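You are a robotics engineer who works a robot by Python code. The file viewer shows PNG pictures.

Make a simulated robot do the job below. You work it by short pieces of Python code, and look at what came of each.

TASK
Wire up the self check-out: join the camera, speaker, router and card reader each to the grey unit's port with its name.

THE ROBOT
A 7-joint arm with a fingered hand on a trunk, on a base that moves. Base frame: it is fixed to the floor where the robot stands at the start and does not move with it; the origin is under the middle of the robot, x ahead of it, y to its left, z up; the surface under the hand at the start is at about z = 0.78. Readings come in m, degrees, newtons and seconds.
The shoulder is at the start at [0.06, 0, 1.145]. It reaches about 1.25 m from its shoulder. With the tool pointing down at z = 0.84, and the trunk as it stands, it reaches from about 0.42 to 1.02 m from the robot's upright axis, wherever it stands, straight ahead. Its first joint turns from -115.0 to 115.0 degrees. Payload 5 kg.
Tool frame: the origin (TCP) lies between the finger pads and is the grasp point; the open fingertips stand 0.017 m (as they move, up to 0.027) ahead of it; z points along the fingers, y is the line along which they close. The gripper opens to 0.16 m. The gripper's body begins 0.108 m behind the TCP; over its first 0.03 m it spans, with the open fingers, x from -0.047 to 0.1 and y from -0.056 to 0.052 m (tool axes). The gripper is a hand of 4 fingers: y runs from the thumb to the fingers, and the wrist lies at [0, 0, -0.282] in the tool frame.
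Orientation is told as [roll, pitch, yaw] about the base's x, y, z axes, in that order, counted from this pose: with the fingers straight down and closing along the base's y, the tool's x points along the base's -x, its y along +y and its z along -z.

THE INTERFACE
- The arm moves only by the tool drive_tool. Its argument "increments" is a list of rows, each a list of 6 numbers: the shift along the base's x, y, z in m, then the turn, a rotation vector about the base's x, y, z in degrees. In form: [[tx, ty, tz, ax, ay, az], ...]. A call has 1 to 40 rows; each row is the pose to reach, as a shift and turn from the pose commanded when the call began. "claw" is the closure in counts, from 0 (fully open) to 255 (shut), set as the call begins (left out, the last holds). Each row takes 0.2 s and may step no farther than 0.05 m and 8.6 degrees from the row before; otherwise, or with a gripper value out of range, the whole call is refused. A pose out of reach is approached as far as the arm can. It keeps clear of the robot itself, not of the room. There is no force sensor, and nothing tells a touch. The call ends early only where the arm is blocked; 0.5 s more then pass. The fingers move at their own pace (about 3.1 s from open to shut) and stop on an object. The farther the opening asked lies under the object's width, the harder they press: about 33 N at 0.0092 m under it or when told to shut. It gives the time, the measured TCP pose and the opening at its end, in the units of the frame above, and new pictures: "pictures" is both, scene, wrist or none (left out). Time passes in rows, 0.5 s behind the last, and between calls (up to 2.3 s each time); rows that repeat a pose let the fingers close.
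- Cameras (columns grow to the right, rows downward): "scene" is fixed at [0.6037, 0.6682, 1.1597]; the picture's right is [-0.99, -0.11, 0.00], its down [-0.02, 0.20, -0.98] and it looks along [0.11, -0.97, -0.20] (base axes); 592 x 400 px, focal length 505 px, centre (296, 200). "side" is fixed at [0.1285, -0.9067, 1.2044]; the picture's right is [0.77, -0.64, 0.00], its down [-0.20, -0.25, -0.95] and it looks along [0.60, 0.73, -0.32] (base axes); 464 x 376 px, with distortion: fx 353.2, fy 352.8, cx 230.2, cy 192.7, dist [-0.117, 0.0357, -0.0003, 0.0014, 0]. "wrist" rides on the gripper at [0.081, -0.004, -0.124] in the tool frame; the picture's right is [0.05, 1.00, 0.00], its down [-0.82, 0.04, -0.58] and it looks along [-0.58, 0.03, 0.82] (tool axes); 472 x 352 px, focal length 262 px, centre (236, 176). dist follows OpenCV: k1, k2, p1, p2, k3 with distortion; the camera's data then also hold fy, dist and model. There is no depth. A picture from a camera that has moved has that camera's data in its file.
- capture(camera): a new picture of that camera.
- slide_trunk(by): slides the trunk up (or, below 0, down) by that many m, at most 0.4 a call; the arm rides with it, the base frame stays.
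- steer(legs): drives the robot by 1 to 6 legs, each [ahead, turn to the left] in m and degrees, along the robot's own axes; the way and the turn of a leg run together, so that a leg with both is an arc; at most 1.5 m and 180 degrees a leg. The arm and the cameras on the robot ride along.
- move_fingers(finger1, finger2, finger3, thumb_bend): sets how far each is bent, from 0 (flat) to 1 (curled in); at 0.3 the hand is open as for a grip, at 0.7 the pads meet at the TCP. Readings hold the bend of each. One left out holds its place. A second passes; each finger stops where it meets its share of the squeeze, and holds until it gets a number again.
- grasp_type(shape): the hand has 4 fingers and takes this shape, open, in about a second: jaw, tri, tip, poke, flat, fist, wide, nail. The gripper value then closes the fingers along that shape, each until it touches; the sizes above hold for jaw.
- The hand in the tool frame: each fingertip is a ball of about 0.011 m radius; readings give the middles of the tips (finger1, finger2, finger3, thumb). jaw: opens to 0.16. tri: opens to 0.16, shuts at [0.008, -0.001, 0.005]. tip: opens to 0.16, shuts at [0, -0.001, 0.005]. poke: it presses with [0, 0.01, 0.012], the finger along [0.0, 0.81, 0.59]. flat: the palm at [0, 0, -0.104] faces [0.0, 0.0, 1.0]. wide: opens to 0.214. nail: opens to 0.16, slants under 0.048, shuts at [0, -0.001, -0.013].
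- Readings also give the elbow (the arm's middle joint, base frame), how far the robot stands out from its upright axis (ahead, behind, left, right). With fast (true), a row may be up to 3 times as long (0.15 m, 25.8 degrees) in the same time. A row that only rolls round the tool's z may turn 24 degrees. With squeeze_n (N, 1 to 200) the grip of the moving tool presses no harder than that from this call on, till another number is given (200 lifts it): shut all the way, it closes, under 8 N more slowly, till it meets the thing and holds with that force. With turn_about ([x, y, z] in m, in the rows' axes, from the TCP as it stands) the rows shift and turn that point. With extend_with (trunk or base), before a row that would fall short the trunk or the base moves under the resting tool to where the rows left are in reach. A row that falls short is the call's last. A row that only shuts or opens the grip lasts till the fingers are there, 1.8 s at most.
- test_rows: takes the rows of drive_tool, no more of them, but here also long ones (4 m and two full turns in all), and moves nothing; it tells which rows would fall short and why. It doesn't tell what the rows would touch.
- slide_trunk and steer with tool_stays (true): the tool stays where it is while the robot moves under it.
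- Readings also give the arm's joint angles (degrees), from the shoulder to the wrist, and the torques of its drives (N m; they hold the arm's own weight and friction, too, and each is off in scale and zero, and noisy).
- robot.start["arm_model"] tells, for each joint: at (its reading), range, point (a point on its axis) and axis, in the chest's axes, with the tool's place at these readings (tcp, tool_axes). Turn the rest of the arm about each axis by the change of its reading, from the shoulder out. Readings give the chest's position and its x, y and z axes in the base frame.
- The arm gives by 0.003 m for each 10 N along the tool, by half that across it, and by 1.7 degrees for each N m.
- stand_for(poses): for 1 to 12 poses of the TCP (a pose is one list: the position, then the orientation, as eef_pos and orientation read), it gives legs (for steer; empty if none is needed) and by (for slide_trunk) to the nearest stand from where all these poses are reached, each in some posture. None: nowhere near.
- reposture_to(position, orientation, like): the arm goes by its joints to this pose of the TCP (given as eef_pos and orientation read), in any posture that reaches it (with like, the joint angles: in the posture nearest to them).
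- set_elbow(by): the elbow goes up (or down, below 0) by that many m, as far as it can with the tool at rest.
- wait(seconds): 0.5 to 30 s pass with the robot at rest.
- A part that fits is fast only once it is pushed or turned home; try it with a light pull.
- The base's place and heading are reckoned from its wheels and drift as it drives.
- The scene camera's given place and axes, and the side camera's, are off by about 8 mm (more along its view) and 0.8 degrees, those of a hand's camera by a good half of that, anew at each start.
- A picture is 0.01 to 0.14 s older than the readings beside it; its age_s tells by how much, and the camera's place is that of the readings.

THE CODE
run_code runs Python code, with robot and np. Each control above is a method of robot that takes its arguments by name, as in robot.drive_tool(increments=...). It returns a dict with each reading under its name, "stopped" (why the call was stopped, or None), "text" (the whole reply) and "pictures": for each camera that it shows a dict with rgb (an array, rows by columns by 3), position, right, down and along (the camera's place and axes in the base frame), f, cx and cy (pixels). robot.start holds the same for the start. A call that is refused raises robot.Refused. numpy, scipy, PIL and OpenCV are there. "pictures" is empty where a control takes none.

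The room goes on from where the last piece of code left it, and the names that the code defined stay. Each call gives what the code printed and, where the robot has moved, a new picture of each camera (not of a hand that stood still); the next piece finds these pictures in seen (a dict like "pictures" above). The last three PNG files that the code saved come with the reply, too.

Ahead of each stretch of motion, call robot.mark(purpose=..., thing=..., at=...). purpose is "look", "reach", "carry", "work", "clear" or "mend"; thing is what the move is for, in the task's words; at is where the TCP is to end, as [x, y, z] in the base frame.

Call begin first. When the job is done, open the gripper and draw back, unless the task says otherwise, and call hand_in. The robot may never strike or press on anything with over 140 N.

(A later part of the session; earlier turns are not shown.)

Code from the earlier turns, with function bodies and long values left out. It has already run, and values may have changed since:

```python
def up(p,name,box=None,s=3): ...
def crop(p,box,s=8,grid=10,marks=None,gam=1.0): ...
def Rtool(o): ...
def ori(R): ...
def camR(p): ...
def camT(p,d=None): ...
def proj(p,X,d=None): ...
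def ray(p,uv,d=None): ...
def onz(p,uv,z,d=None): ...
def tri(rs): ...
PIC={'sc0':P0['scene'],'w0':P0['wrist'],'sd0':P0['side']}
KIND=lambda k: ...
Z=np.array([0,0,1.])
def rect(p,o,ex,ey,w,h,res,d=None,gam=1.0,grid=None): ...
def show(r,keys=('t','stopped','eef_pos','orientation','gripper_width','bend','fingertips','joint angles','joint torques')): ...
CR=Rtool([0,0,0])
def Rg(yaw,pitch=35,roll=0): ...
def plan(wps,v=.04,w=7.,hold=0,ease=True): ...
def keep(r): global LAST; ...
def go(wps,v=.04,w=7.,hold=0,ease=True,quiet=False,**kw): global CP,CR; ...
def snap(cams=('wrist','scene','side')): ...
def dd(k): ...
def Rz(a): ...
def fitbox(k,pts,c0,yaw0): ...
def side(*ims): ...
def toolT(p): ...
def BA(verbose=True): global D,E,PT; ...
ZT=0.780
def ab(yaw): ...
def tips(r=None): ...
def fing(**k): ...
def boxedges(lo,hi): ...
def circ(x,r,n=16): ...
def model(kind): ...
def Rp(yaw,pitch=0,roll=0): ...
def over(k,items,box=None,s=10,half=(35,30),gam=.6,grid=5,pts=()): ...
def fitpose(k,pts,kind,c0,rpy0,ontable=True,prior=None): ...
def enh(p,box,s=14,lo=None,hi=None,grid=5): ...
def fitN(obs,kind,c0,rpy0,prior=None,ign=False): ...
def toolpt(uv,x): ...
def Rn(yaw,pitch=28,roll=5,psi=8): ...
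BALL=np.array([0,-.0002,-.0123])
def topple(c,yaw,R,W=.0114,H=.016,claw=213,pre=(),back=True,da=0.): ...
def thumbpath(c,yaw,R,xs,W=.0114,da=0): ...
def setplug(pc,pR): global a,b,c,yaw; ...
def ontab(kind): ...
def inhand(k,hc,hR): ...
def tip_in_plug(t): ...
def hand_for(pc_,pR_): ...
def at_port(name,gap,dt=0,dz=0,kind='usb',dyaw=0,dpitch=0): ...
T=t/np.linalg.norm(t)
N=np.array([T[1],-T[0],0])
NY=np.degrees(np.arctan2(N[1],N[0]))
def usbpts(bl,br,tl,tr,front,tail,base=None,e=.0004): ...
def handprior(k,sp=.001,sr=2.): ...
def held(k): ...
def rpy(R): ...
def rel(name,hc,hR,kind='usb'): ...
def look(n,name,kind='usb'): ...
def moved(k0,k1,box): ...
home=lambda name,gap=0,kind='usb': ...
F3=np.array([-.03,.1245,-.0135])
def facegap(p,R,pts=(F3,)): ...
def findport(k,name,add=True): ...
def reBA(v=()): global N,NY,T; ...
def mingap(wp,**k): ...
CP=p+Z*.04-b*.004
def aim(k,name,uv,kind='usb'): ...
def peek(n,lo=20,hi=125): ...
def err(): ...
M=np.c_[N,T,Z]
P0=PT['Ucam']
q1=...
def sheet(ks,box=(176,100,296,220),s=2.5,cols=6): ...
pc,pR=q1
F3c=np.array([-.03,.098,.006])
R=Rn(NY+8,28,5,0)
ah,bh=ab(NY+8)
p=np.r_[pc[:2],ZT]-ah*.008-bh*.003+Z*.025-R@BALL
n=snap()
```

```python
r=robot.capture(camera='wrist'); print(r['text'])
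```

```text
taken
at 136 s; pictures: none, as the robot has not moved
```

```python
r=go([(p+Z*.018-N*.003,R)],v=.005,hold=3,ease=False,claw=200,squeeze_n=15)
print(np.round((tips()-P0)@M*1e3,1));print(r['text'])
```

```text
{'t': 139.8, 'stopped': None, 'eef_pos': [0.8525, -0.3211, 0.8124], 'orientation': [5.6, -27.9, -10.9], 'gripper_width': 0.0721, 'bend': [0.05, 0.66, 0.02, 0.44], 'fingertips': [[0.0307, 0.1191, -0.0106], [-0.0005, 0.0281, -0.012], [-0.0295, 0.1253, -0.0147], [0.0001, -0.0547, 0.0044]], 'joint angles': [48.2, 59.0, 33.2, 90.4, -48.0, 15.5, -71.7], 'joint torques': [0.55, -46.99, 3.77, -11.58, -0.04, -1.45, -0.39]}
rows 4 err mm [-0.  -0.6  0.2] deg [-0.05 -0.01 -0.19]
[[-76.9 101.5  -1.5]
 [-37.7  14.    6.5]
 [-26.6 111.9  30.8]
 [-19.6 -65.5 -15.3]]
t: 139.8
eef_pos: [0.8525, -0.3211, 0.8124]
orientation: [5.6, -27.9, -10.9]
gripper_width: 0.0721
shape: nail
bend: [0.05, 0.66, 0.02, 0.44]
fingertips: [[0.0307, 0.1191, -0.0106], [-0.0005, 0.0281, -0.012], [-0.0295, 0.1253, -0.0147], [0.0001, -0.0547, 0.0044]]
joint angles: [48.2, 59.0, 33.2, 90.4, -48.0, 15.5, -71.7]
joint torques: [0.55, -46.99, 3.77, -11.58, -0.04, -1.45, -0.39]
elbow: [0.3736, -0.315, 1.369]
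joints allow a turn about the tool's z of: [340.0, -120.0]
trunk travel left (down, up): [-0.5, 0.49]
robot x, y, heading: [-0.0018, -0.0005, -0.1]
stands out: [0.906, 0.31, 0.35, 0.416]
chest position: [-0.0009, 0.0004, 1.1442]
chest axes: [[1.0, 0.0, -0.0001], [0.0, 1.0, 0.0001], [0.0001, -0.0001, 1.0]]
at 140 s; pictures: scene, wrist, side
```

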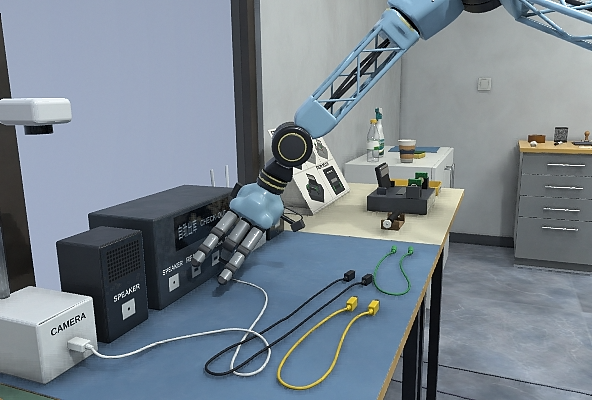

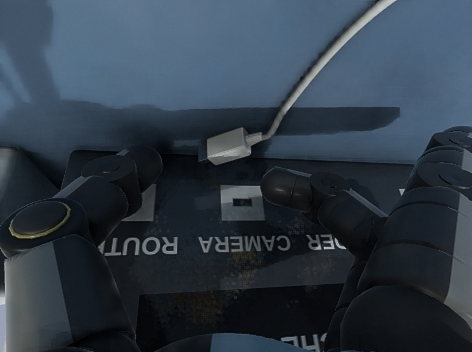

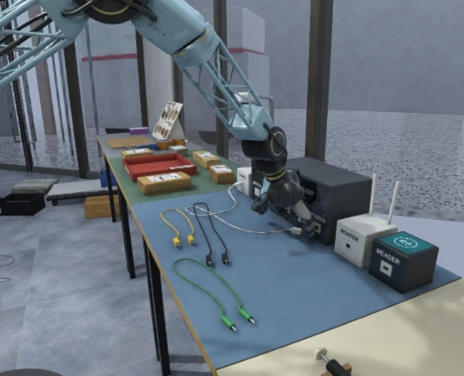

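```python
ims=[]
for i in range(3):
    n=snap(('wrist',));ims.append(crop(PIC['w%d'%n],(0,110,200,290),3,20,gam=.6))
side(*ims).save('a.png')
n=snap()
side(crop(PIC['sd%d'%n],(250,150,340,250),9,10,gam=.6),crop(PIC['sc%d'%n],(170,180,290,300),7,10,gam=.6)).save('b.png')
side(*[crop(PIC[k],(0,100,260,352),2,20,gam=.6) for k in('w36','w37','w%d'%n)]).save('c.png')
```

```text
snap 49
snap 50
snap 51
snap 52
at 145 s; pictures: a.png, b.png, c.png
```

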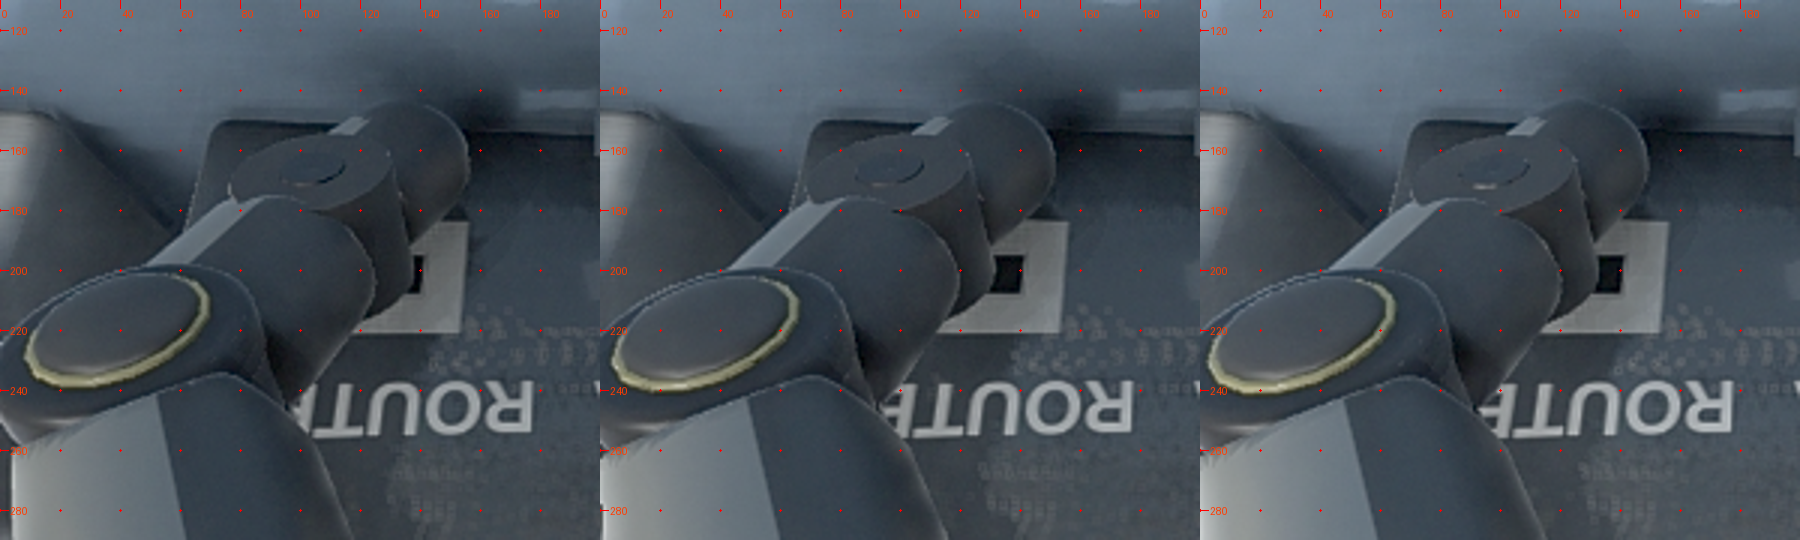

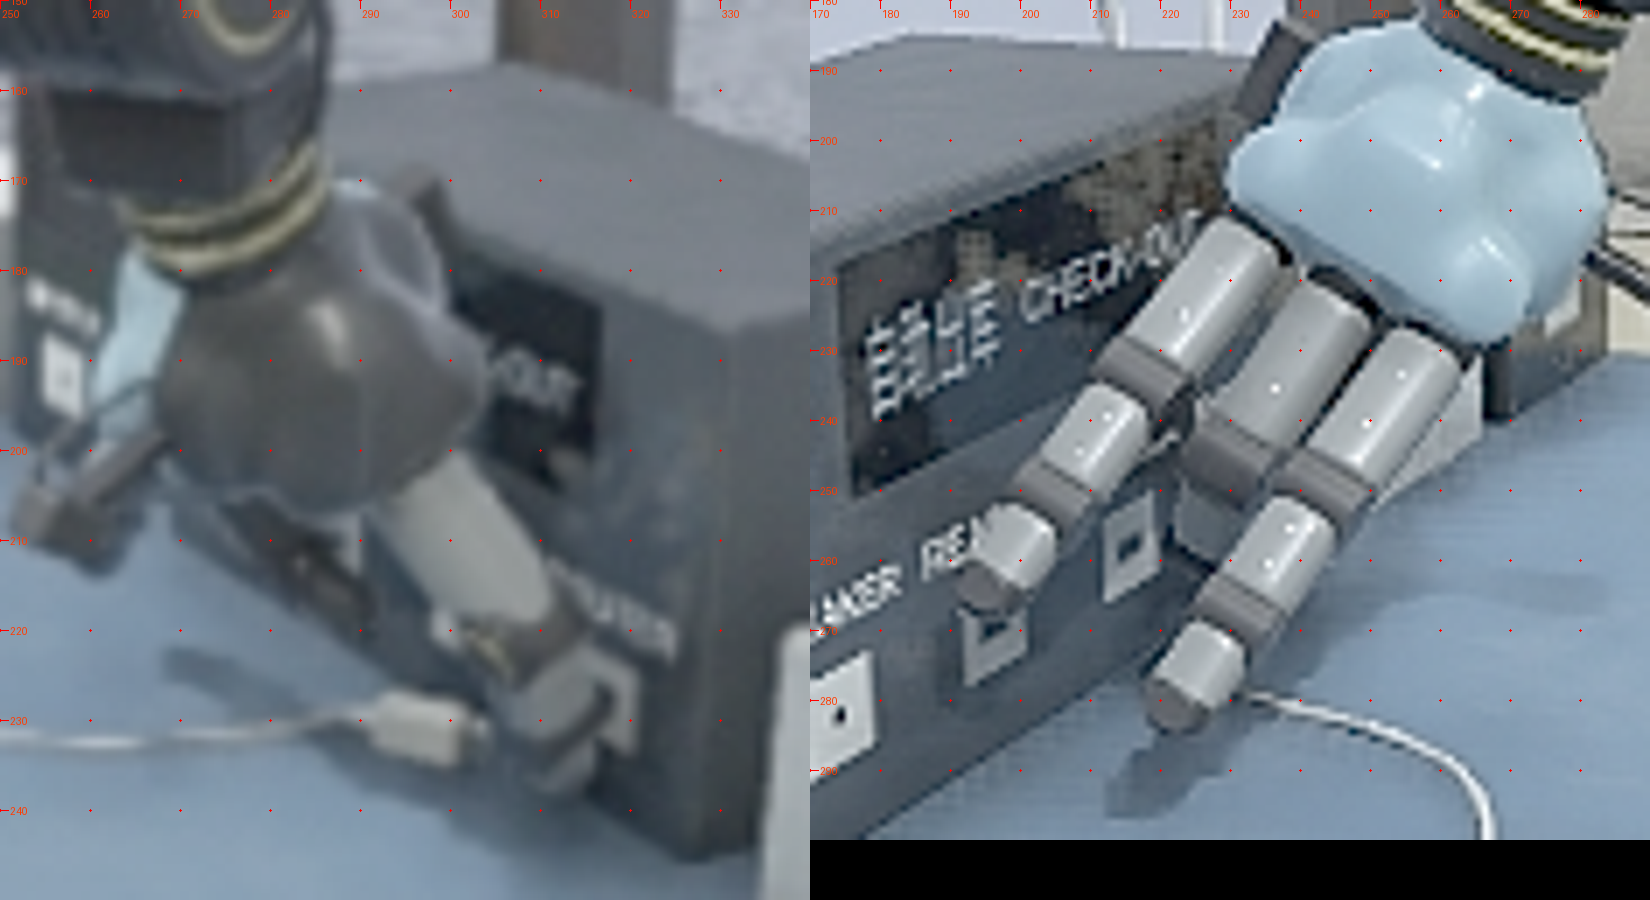

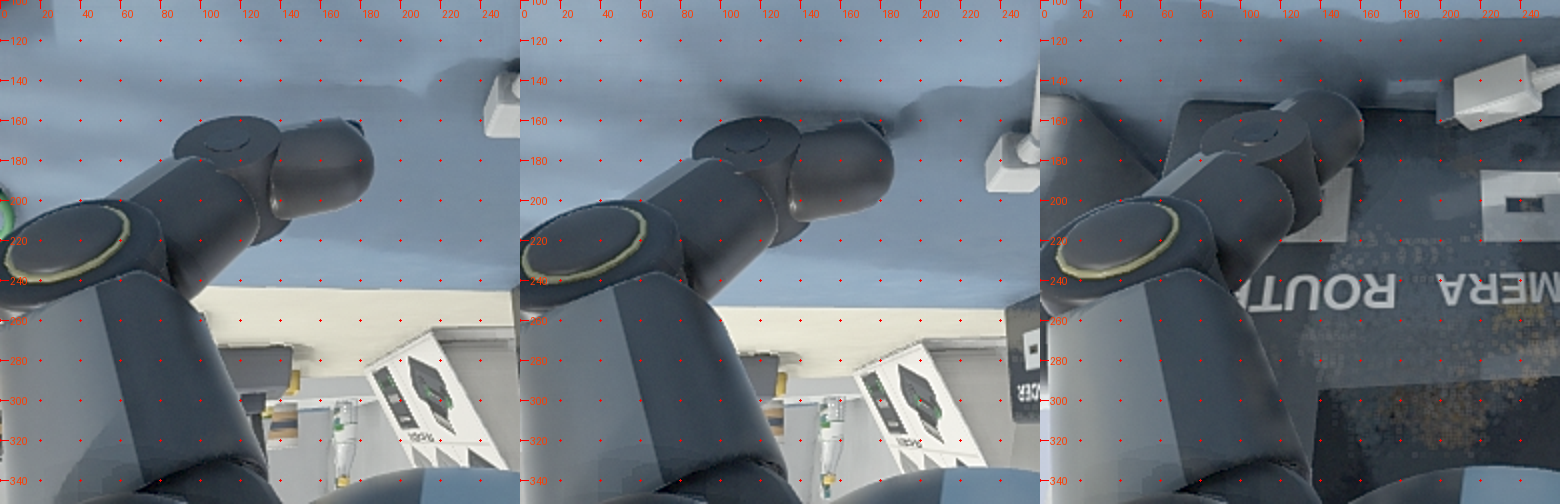

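```python
r=go([(p+Z*.028-N*.012,R)],v=.01,ease=False,quiet=True)
r=robot.grasp_type(shape='nail');keep(r);show(r)
r=go([(p+Z*.022-N*.004,R)],v=.003,hold=8,ease=False,claw=195,squeeze_n=15)
print(np.round((tips()-P0)@M*1e3,1))
```

```text
{'t': 148.8, 'stopped': None, 'eef_pos': [0.8442, -0.319, 0.8214], 'orientation': [5.6, -27.9, -10.9], 'gripper_width': 0.1058, 'bend': [0.02, 0.42, 0.03, 0.45], 'fingertips': [[0.0303, 0.1238, -0.0159], [-0.0001, 0.0664, 0.0066], [-0.0301, 0.1222, -0.0124], [-0.0003, -0.0669, 0.0052]], 'joint angles': [48.7, 57.5, 33.3, 92.1, -47.8, 15.2, -71.5], 'joint torques': [0.6, -46.59, 3.94, -12.4, -0.1, -1.37, -0.4]}
{'t': 151.9, 'stopped': None, 'eef_pos': [0.8531, -0.3212, 0.8161], 'orientation': [5.6, -27.9, -10.9], 'gripper_width': 0.0376, 'bend': [0.02, 0.65, 0.03, 0.5], 'fingertips': [[0.0304, 0.1228, -0.0129], [0.0008, 0.0293, -0.0122], [-0.0299, 0.1224, -0.0119], [0.0006, -0.0319, -0.0149]], 'joint angles': [48.4, 58.7, 33.4, 90.6, -47.8, 15.7, -71.9], 'joint torques': [0.36, -47.7, 4.01, -12.41, 0.05, -1.5, -0.5]}
rows 12 err mm [ 1.5 -0.9 -0.1] deg [-0.05 -0.01 -0.19]
[[-77.6 104.9   4.7]
 [-38.5  15.1   9.9]
 [-24.  109.5  32. ]
 [-31.3 -45.7   7.1]]
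at 152 s; pictures: scene, wrist, side
```

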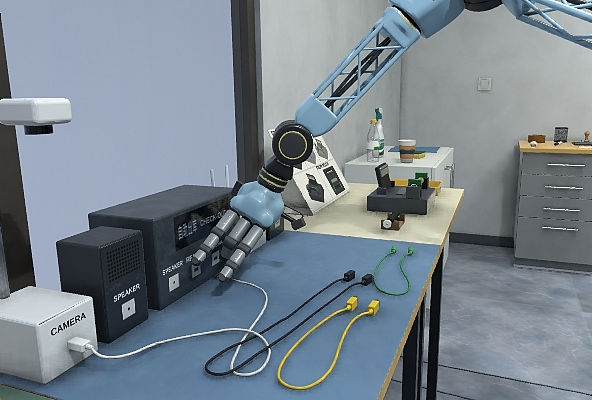

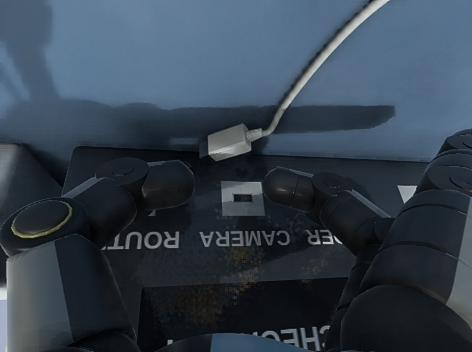

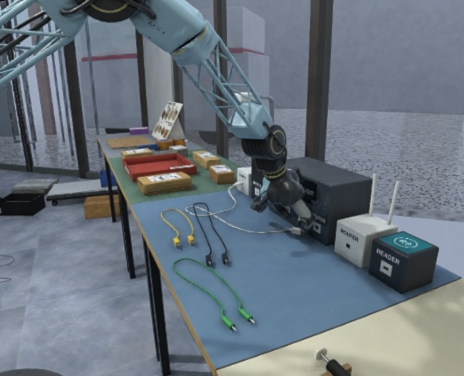

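```python
R=Rn(NY+5,28,5,0);ah,bh=ab(NY+5)
p=np.r_[pc[:2],ZT]-ah*.009-bh*.001+Z*.025-R@BALL
print(facegap(p,R,(F3,F3c)))
r=go([(p,R)],v=.006,quiet=True)
r=go([(p,R)],hold=4,ease=False,claw=238,squeeze_n=10)
n=snap()
side(over('w%d'%n,[('usb',pc,pR)],s=7,half=(55,45)),over('sd%d'%n,[('usb',pc,pR)],s=14,half=(25,22))).save('a.png')
```

```text
[0.018, 0.007]
{'t': 155.3, 'stopped': None, 'eef_pos': [0.8544, -0.3188, 0.7944], 'orientation': [5.8, -27.9, -13.7], 'gripper_width': 0.0111, 'bend': [0.02, 0.72, 0.02, 0.58], 'fingertips': [[0.0298, 0.1234, -0.0132], [-0.0005, 0.0151, -0.0119], [-0.03, 0.1228, -0.0135], [-0.0002, -0.0186, -0.0141]], 'joint angles': [45.0, 59.2, 29.0, 90.1, -47.6, 13.0, -67.6], 'joint torques': [0.73, -47.39, 3.14, -11.75, 0.08, -1.45, -0.47]}
rows 5 err mm [-0.3  0.3  0.2] deg [ 0.12 -0.05  0.1 ]
snap 53
at 155 s; pictures: scene, wrist, side, a.png
```

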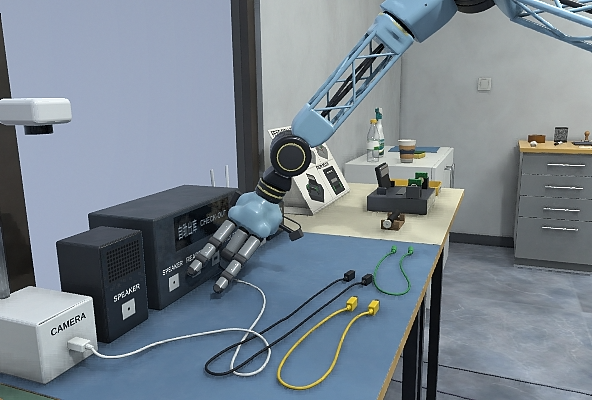

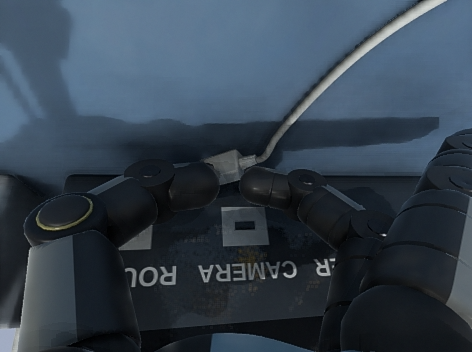

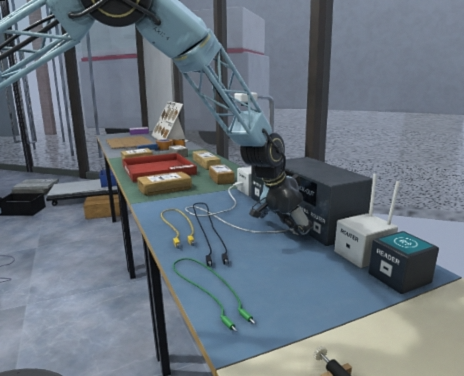

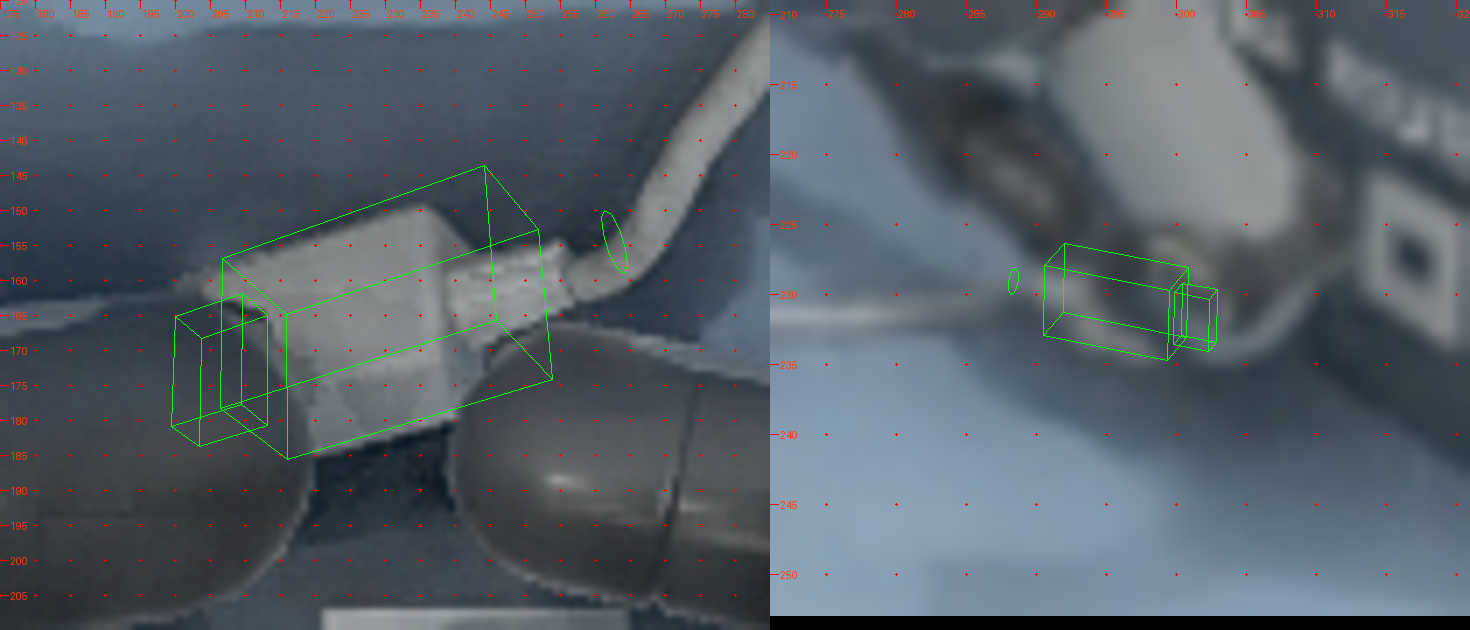

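```python
r=go([(p+T*.016-Z*.0015,R)],v=.003,quiet=True)
show(r)
n=snap()
side(crop(PIC['w%d'%n],(180,115,290,205),7,10,gam=.6),crop(PIC['sd%d'%n],(270,210,320,250),14,5,gam=.6)).save('a.png')
```

```text
{'t': 157.1, 'stopped': None, 'eef_pos': [0.8595, -0.3033, 0.7937], 'orientation': [5.7, -27.9, -13.7], 'gripper_width': 0.0105, 'bend': [0.02, 0.72, 0.02, 0.58], 'fingertips': [[0.0298, 0.1234, -0.0132], [-0.0005, 0.0151, -0.0119], [-0.03, 0.1228, -0.0135], [-0.0002, -0.0186, -0.0141]], 'joint angles': [42.9, 58.7, 27.5, 90.6, -47.5, 12.1, -65.9], 'joint torques': [-0.2, -47.6, 3.4, -11.39, -0.04, -1.48, -0.33]}
snap 54
at 157 s; pictures: scene, wrist, side, a.png
```

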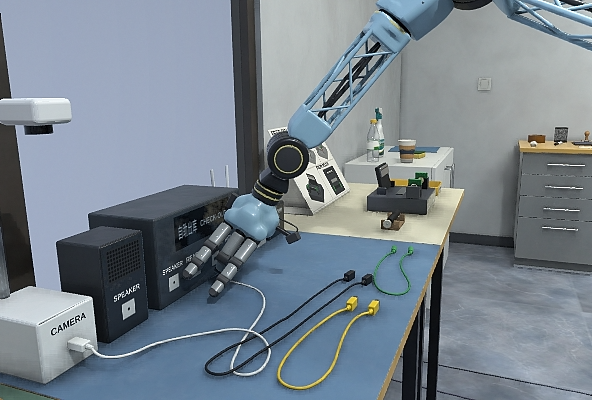

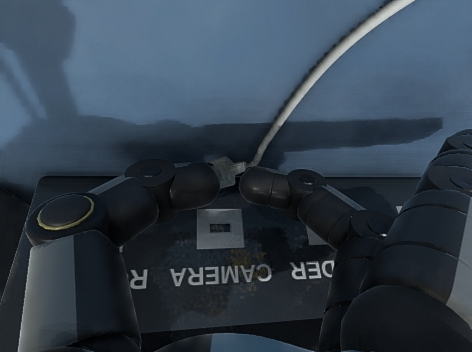

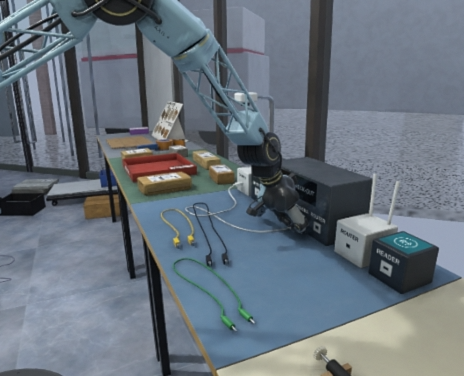

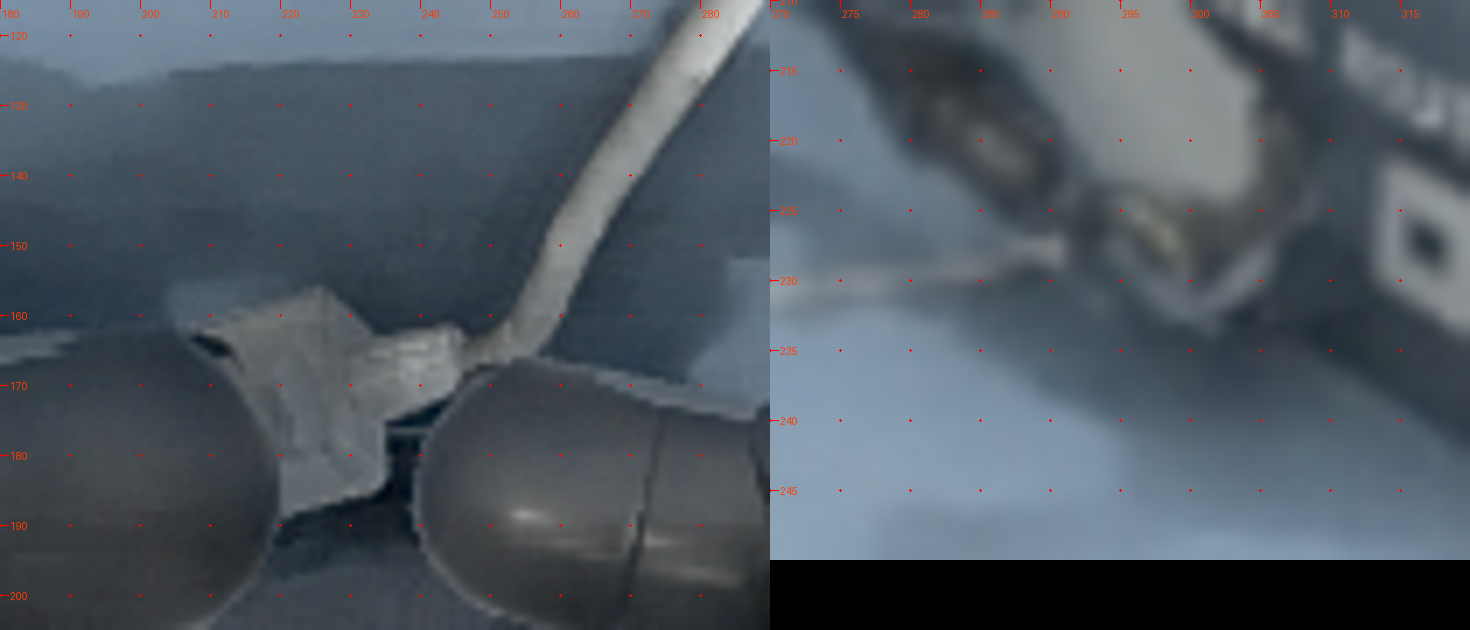

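```python
q=fitN({'w54':{(-1,-1,1):(225.6,155.3),(-1,1,-1):(235.2,185.3),('p',-.0225,0,0):(245.3,166),('p',0,-.008,.0056):(None,161.5)}},'usb',[.862,-.31,.788],[-71,0,90],prior=lambda c_,R_:ontab('usb')(c_,R_)+[R_[2,0]/.03,R_[2,2]/.03])
pc,pR=q
print('plug',np.round((pc-P0)@M*1e3,1),'heading',np.degrees(np.arctan2(pR[1,0],pR[0,0]))-NY)
print(np.round((tips()-P0)@M*1e3,1))
q53=fitN({'w53':{(-1,-1,1):(235.6,148.7),(-1,1,1):(237.5,171.7),('p',-.0225,0,0):(256,159),('p',0,-.008,.0056):(None,154)}},'usb',[.862,-.31,.788],[-71,0,90],prior=lambda c_,R_:ontab('usb')(c_,R_)+[R_[2,0]/.03,R_[2,2]/.03])
print('plug53',np.round((q53[0]-P0)@M*1e3,1))
# nail tips: ray through the visible bump, nearest to the ball
Rt,pt=toolT(PIC['w54'])
for uv,i in(((212.5,165),3),((248,168),1)):
    c_,v=ray(PIC['w54'],uv,dd('w54'));bl=tips()[i];X=c_+v*((bl-c_)@v);print('bump rel ball (tool)',np.round(Rt.T@(X-bl)*1e3,1),np.linalg.norm(X-bl),'ray dir tool',np.round(Rt.T@v,2))
side(over('w54',[('usb',)+q],s=9,half=(45,35),pts=[tips()[1],tips()[3]]),over('w53',[('usb',)+q53],s=9,half=(45,35))).save('a.png')
```

```text
[  0.8707  -0.3165   0.7886 -75.6771  -1.8853  90.3947] sd [0.9 0.3 0.5 3.1 1.6 1.6] [ 1.8  0.5  0.7 -1.4 -2.5  0.8 -0.3  0.5  1.1 -0.2]
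plug [-12.7  -2.6 -30.5] heading -59.5970553213619
[[-70.3 126.7 -16.9]
 [-33.5  20.5 -13.4]
 [-17.6 128.3  11.3]
 [-31.8 -13.2 -14.5]]
[  0.8608  -0.3246   0.7886 -68.6356   1.7155  88.7672] sd [0.9 0.6 0.4 3.1 1.1 1.3] [ 1.8 -1.1  0.8 -0.3 -2.5  0.3  0.8  0.3 -1.   0.7]
plug53 [-19.9 -13.2 -30.5]
bump rel ball (tool) [9.5 8.8 6.7] 0.01454689413427756 ray dir tool [-0.54 -0.06  0.84]
bump rel ball (tool) [ 8.1 -4.8  5.6] 0.010971506240466136 ray dir tool [-0.54  0.08  0.84]
at 157 s; pictures: a.png
```

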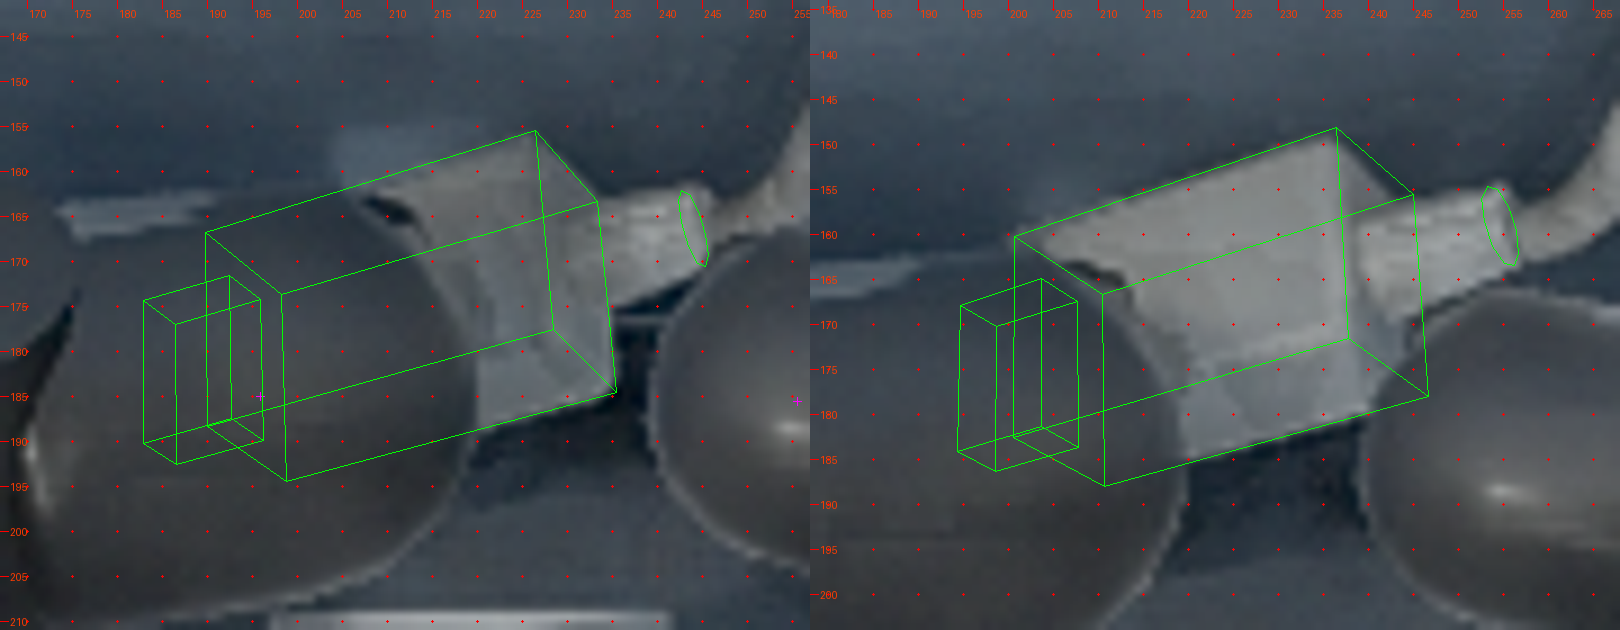

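```python
def trace_side(k,xs,y0,y1):
    g=PIC[k]['rgb'].astype(float).mean(2);o=[]
    for x in xs:
        col=g[y0:y1,x-1:x+2].mean(1);i=col.argmax();w=np.clip(col[max(i-2,0):i+3]-(col.max()+np.median(col))/2,0,None)
        o.append((x+.5,y0+.5+(np.arange(max(i-2,0),max(i-2,0)+len(w))*w).sum()/w.sum()))
    return np.array(o)
ts=trace_side('sd54',range(246,291,4),224,238);print(ts)
for uv in[(255,163),(259.3,150),(268.3,135),(284,115),(305,92),(340,58)]:
    c_,v=ray(PIC['w54'],uv,dd('w54'));best=None
    for z in np.arange(.781,.795,.0005):
        X=c_+v*(z-c_[2])/v[2];u=proj(PIC['sd54'],X,dd('sd54'));e=abs(np.interp(u[0],ts[:,0],ts[:,1])-u[1])
        if best is None or e<best[0]:best=(e,X,u)
    print(uv,np.round((best[1]-P0)@M*1e3,1),round(best[1][2]-ZT,4),np.round(best[2],1),round(best[0],2))
crop(PIC['w54'],(220,0,440,200),4,20,gam=.7).save('a.png')
```

```text
[[246.5    229.5   ]
 [250.5    230.5   ]
 [254.5    230.8918]
 [258.5    231.5   ]
 [262.5    231.5   ]
 [266.5    231.2138]
 [270.5    230.5   ]
 [274.5    236.5951]
 [278.5    236.5936]
 [282.5    236.6857]
 [286.5    237.209 ]
 [290.5    227.8233]]
(255, 163) [-17.6  25.8 -37.6] 0.0015 [290.8 227.9] 0.03
(259.3, 150) [-32.7  25.5 -38.1] 0.001 [286.5 229. ] 8.25
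(268.3, 135) [-48.4  27.3 -38.1] 0.001 [281.6 229.7] 6.97
(284, 115) [-81.8  24.1 -24.1] 0.015 [272.4 227.8] 5.7
(305, 92) [-82.4  36.  -37.6] 0.0015 [270.1 230.5] 0.03
(340, 58) [-100.9   43.7  -38.1] 0.001 [263.2 230.9] 0.58
at 157 s; pictures: a.png
```

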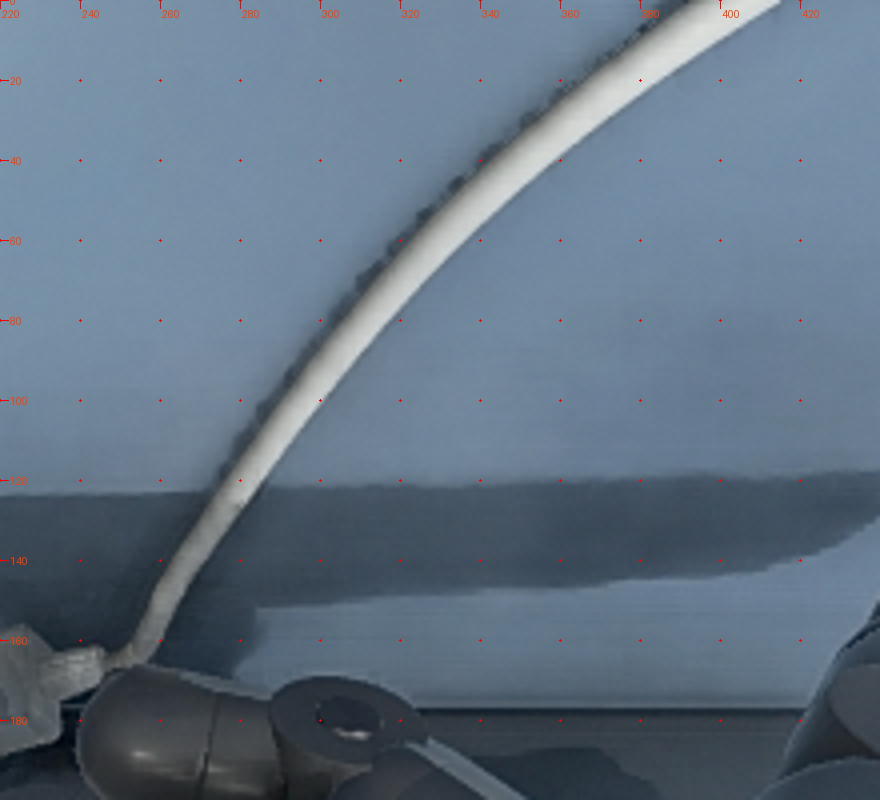

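```python
THS=np.array([-.0002,-.0186,-.0141])
cab=[onz(PIC['w54'],uv,ZT+h,dd('w54')) for uv,h in[((255,163),.0075),((259.3,150),.006),((268.3,135),.004),((284,115),.0025),((305,92),.002),((340,58),.002),((400,2),.002)]]
print(np.round((np.array(cab)-P0)@M*1e3,1))
X=cab[2].copy();X[2]=ZT
R=Rn(NY+3,28,7,0)
pa=X+Z*.0215-R@THS
robot.mark(purpose='mend',thing='white camera cable',at=(pa-N*.12).tolist())
r=go([(CP-N*.014+Z*.002+T*.004,CR),(pa+Z*.004-T*.008,R),(pa,R)],v=.007)
print(np.round((tips()-P0)@M*1e3,1))
n=snap()
over('w%d'%n,[('usb',pc,pR)],box=(160,100,300,230),s=7,pts=cab[:5]+[np.r_[tips()[3][:2],ZT+.003]]).save('a.png')
```

```text
[[ -27.9   23.1  -31.6]
 [ -40.4   23.3  -33.1]
 [ -52.4   25.9  -35.1]
 [ -67.4   30.4  -36.6]
 [ -82.9   35.7  -37.1]
 [-101.6   43.1  -37.1]
 [-123.8   52.6  -37.1]]
{'t': 159.3, 'stopped': None, 'eef_pos': [0.8518, -0.2607, 0.7918], 'orientation': [7.7, -27.9, -16.4], 'gripper_width': 0.0103, 'bend': [0.02, 0.72, 0.02, 0.58], 'fingertips': [[0.0298, 0.1234, -0.0132], [-0.0005, 0.0151, -0.0119], [-0.03, 0.1228, -0.0135], [0.0001, -0.0187, -0.0133]], 'joint angles': [37.4, 55.9, 22.3, 95.0, -45.9, 7.1, -59.8], 'joint torques': [-0.56, -46.91, 0.81, -12.12, -0.01, -1.55, -0.43]}
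rows 9 err mm [ 0.6 -0.6  0.5] deg [-0.22 -0.07  0.29]
[[-85.8 166.5 -15.1]
 [-52.3  59.1 -14.9]
 [-33.1 165.5  13.1]
 [-51.5  25.4 -17.9]]
snap 55
at 159 s; pictures: scene, wrist, side, a.png
```

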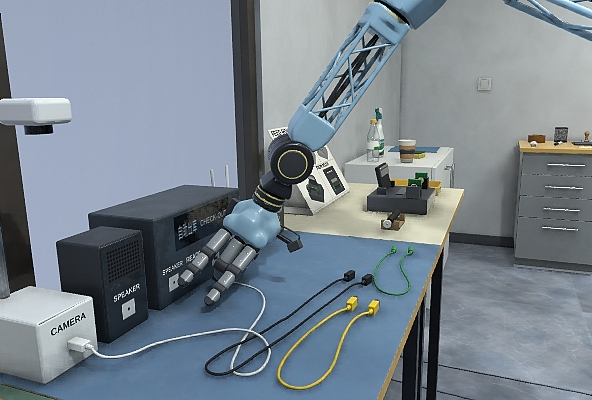

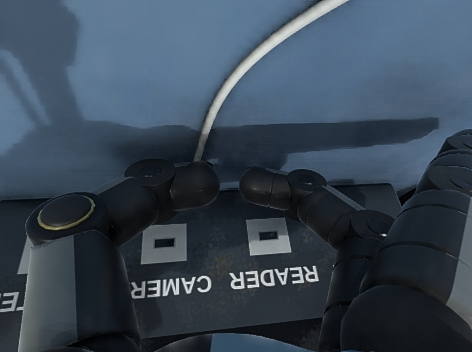

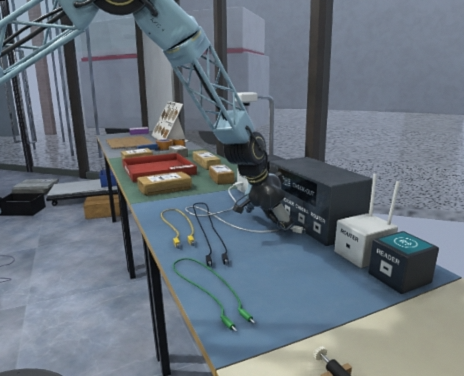

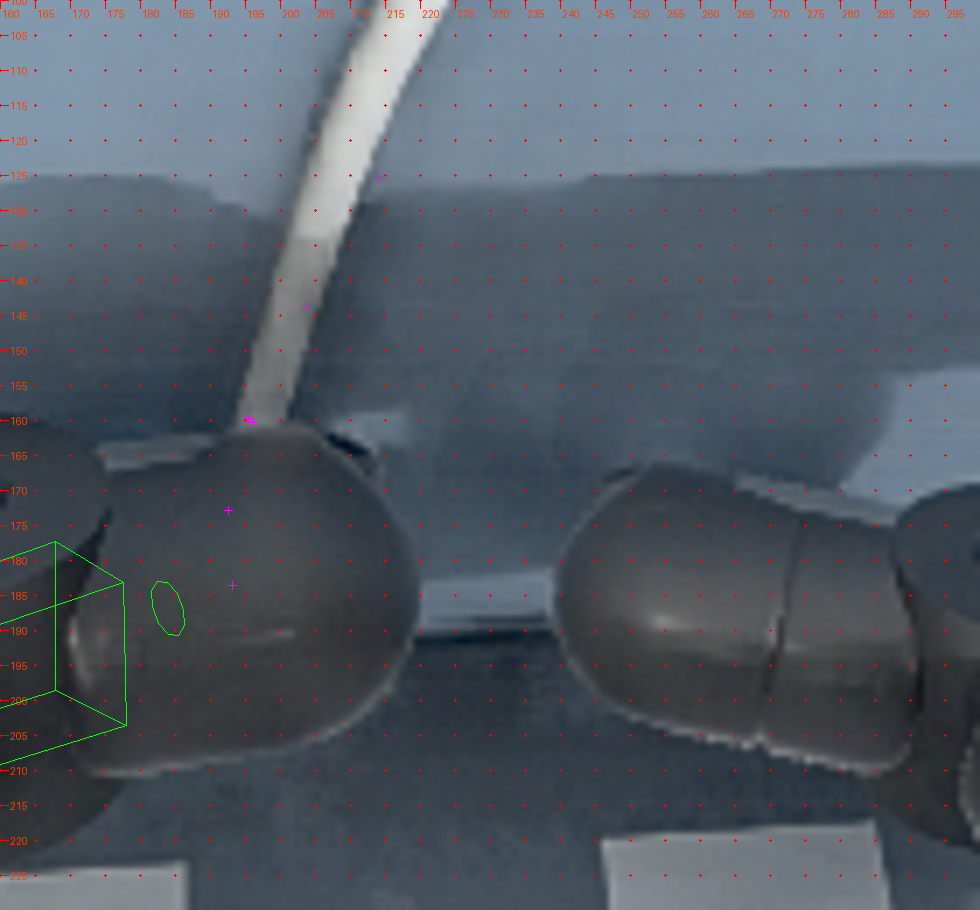

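```python
pb=pa-Z*.0073+T*.0005
r=go([(pb,R)],v=.003,hold=1,ease=False)
print(np.round((tips()-P0)@M*1e3,1))
r=go([(pb-N*.045+T*.004,R)],v=.008)
n=snap()
side(crop(PIC['w%d'%n],(100,80,300,250),4,20,gam=.6),crop(PIC['sd%d'%n],(240,200,330,260),10,10,gam=.6)).save('a.png')
```

```text
{'t': 160.2, 'stopped': None, 'eef_pos': [0.8513, -0.2598, 0.7868], 'orientation': [7.6, -27.9, -16.4], 'gripper_width': 0.0107, 'bend': [0.02, 0.72, 0.02, 0.58], 'fingertips': [[0.0298, 0.1234, -0.0132], [-0.0005, 0.0151, -0.0119], [-0.03, 0.1228, -0.0135], [-0.0007, -0.0181, -0.0144]], 'joint angles': [37.0, 56.3, 21.7, 94.7, -45.9, 6.6, -59.6], 'joint torques': [-0.69, -44.27, 0.81, -10.44, 0.12, -1.16, -0.33]}
rows 4 err mm [-0.1 -0.2  2.8] deg [-0.3  -0.04  0.24]
[[-86.5 167.2 -20.3]
 [-53.   59.9 -19.9]
 [-33.7 166.3   7.9]
 [-52.1  26.6 -21.5]]
{'t': 162.2, 'stopped': None, 'eef_pos': [0.8092, -0.2428, 0.7868], 'orientation': [7.6, -28.0, -16.4], 'gripper_width': 0.0108, 'bend': [0.02, 0.72, 0.02, 0.58], 'fingertips': [[0.0298, 0.1234, -0.0132], [-0.0005, 0.0151, -0.0119], [-0.03, 0.1228, -0.0135], [-0.0007, -0.0181, -0.0144]], 'joint angles': [33.3, 52.2, 15.5, 102.4, -45.1, 0.0, -57.0], 'joint torques': [0.85, -40.8, -1.7, -9.19, -0.04, -0.47, -0.31]}
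rows 8 err mm [-0.1  0.5  2.8] deg [-0.33 -0.14  0.24]
snap 56
at 162 s; pictures: scene, wrist, side, a.png
```

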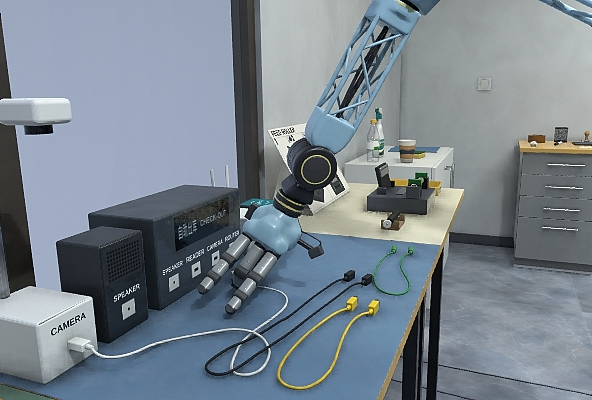

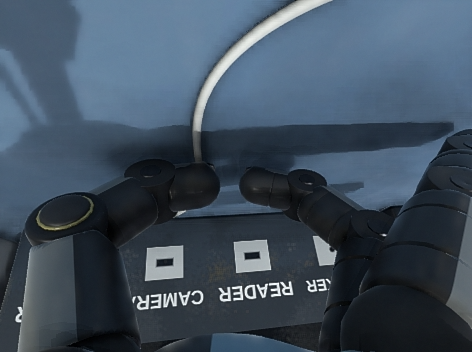

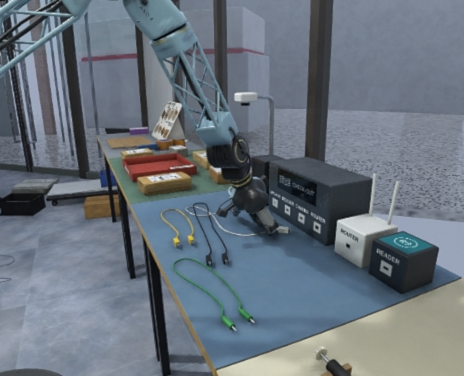

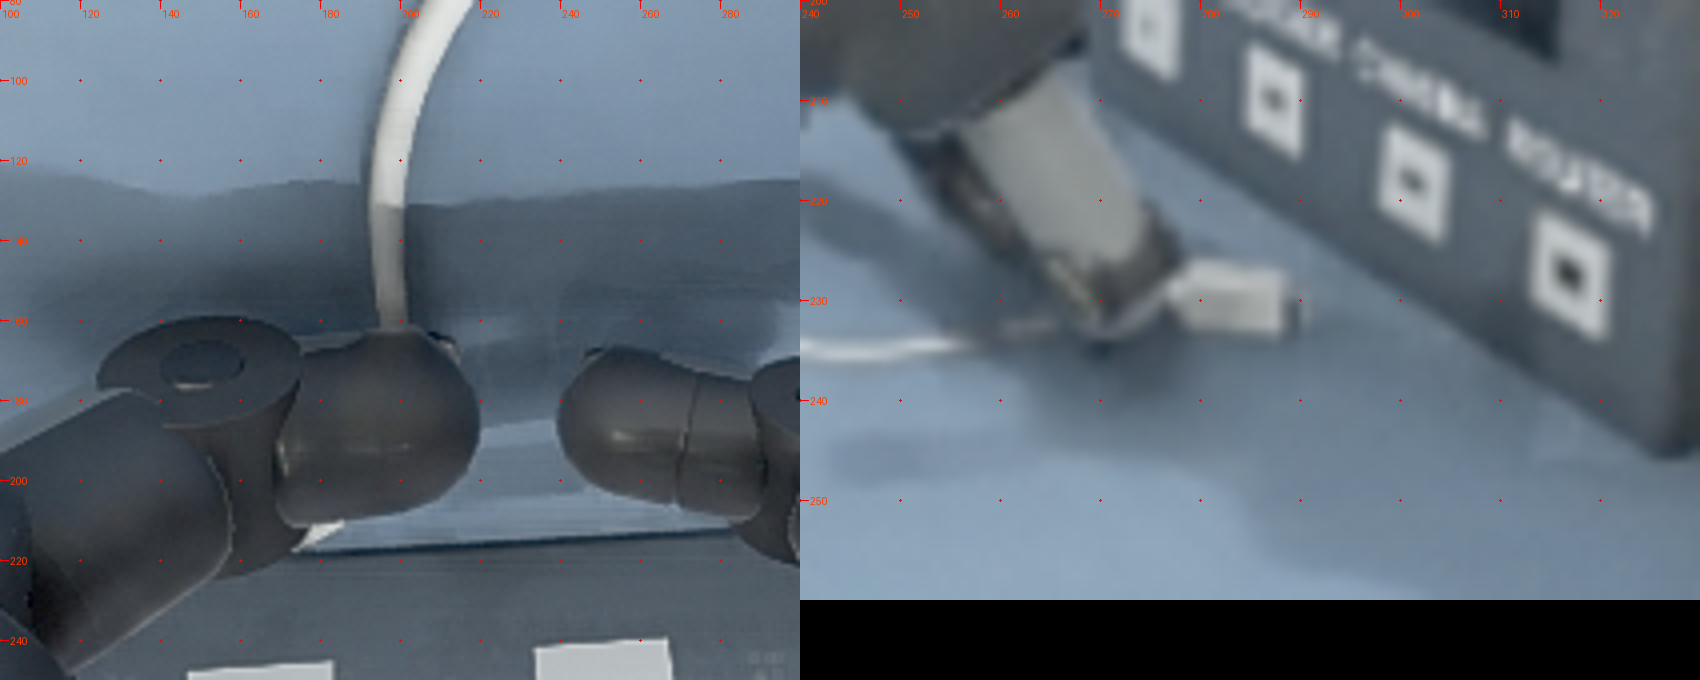

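```python
pd_=pb-N*.115-T*.012+Z*.0008
r=go([(pd_,R)],v=.014,quiet=True)
r=go([(pd_+Z*.012,R),(pd_+Z*.035+N*.02-T*.03,Rn(NY-8,28,4,0))],v=.012,claw=92)
n=snap()
side(crop(PIC['w%d'%n],(140,90,300,230),5,10,gam=.6),crop(PIC['sd%d'%n],(220,200,310,260),10,10,gam=.6)).save('a.png')
```

```text
{'t': 166.1, 'stopped': None, 'eef_pos': [0.7486, -0.2738, 0.82], 'orientation': [4.6, -28.0, -26.2], 'gripper_width': 0.1005, 'bend': [0.02, 0.44, 0.02, 0.46], 'fingertips': [[0.0298, 0.1234, -0.0132], [0.0002, 0.0618, 0.0055], [-0.03, 0.1228, -0.0135], [0.0007, -0.0627, 0.004]], 'joint angles': [23.0, 44.4, 0.2, 111.4, -35.3, -5.0, -51.8], 'joint torques': [-0.31, -42.7, -6.31, -10.29, 0.12, -1.37, -0.57]}
rows 7 err mm [ 0.1 -0.2  0.2] deg [ 0.02 -0.09  0.04]
snap 57
at 166 s; pictures: scene, wrist, side, a.png
```

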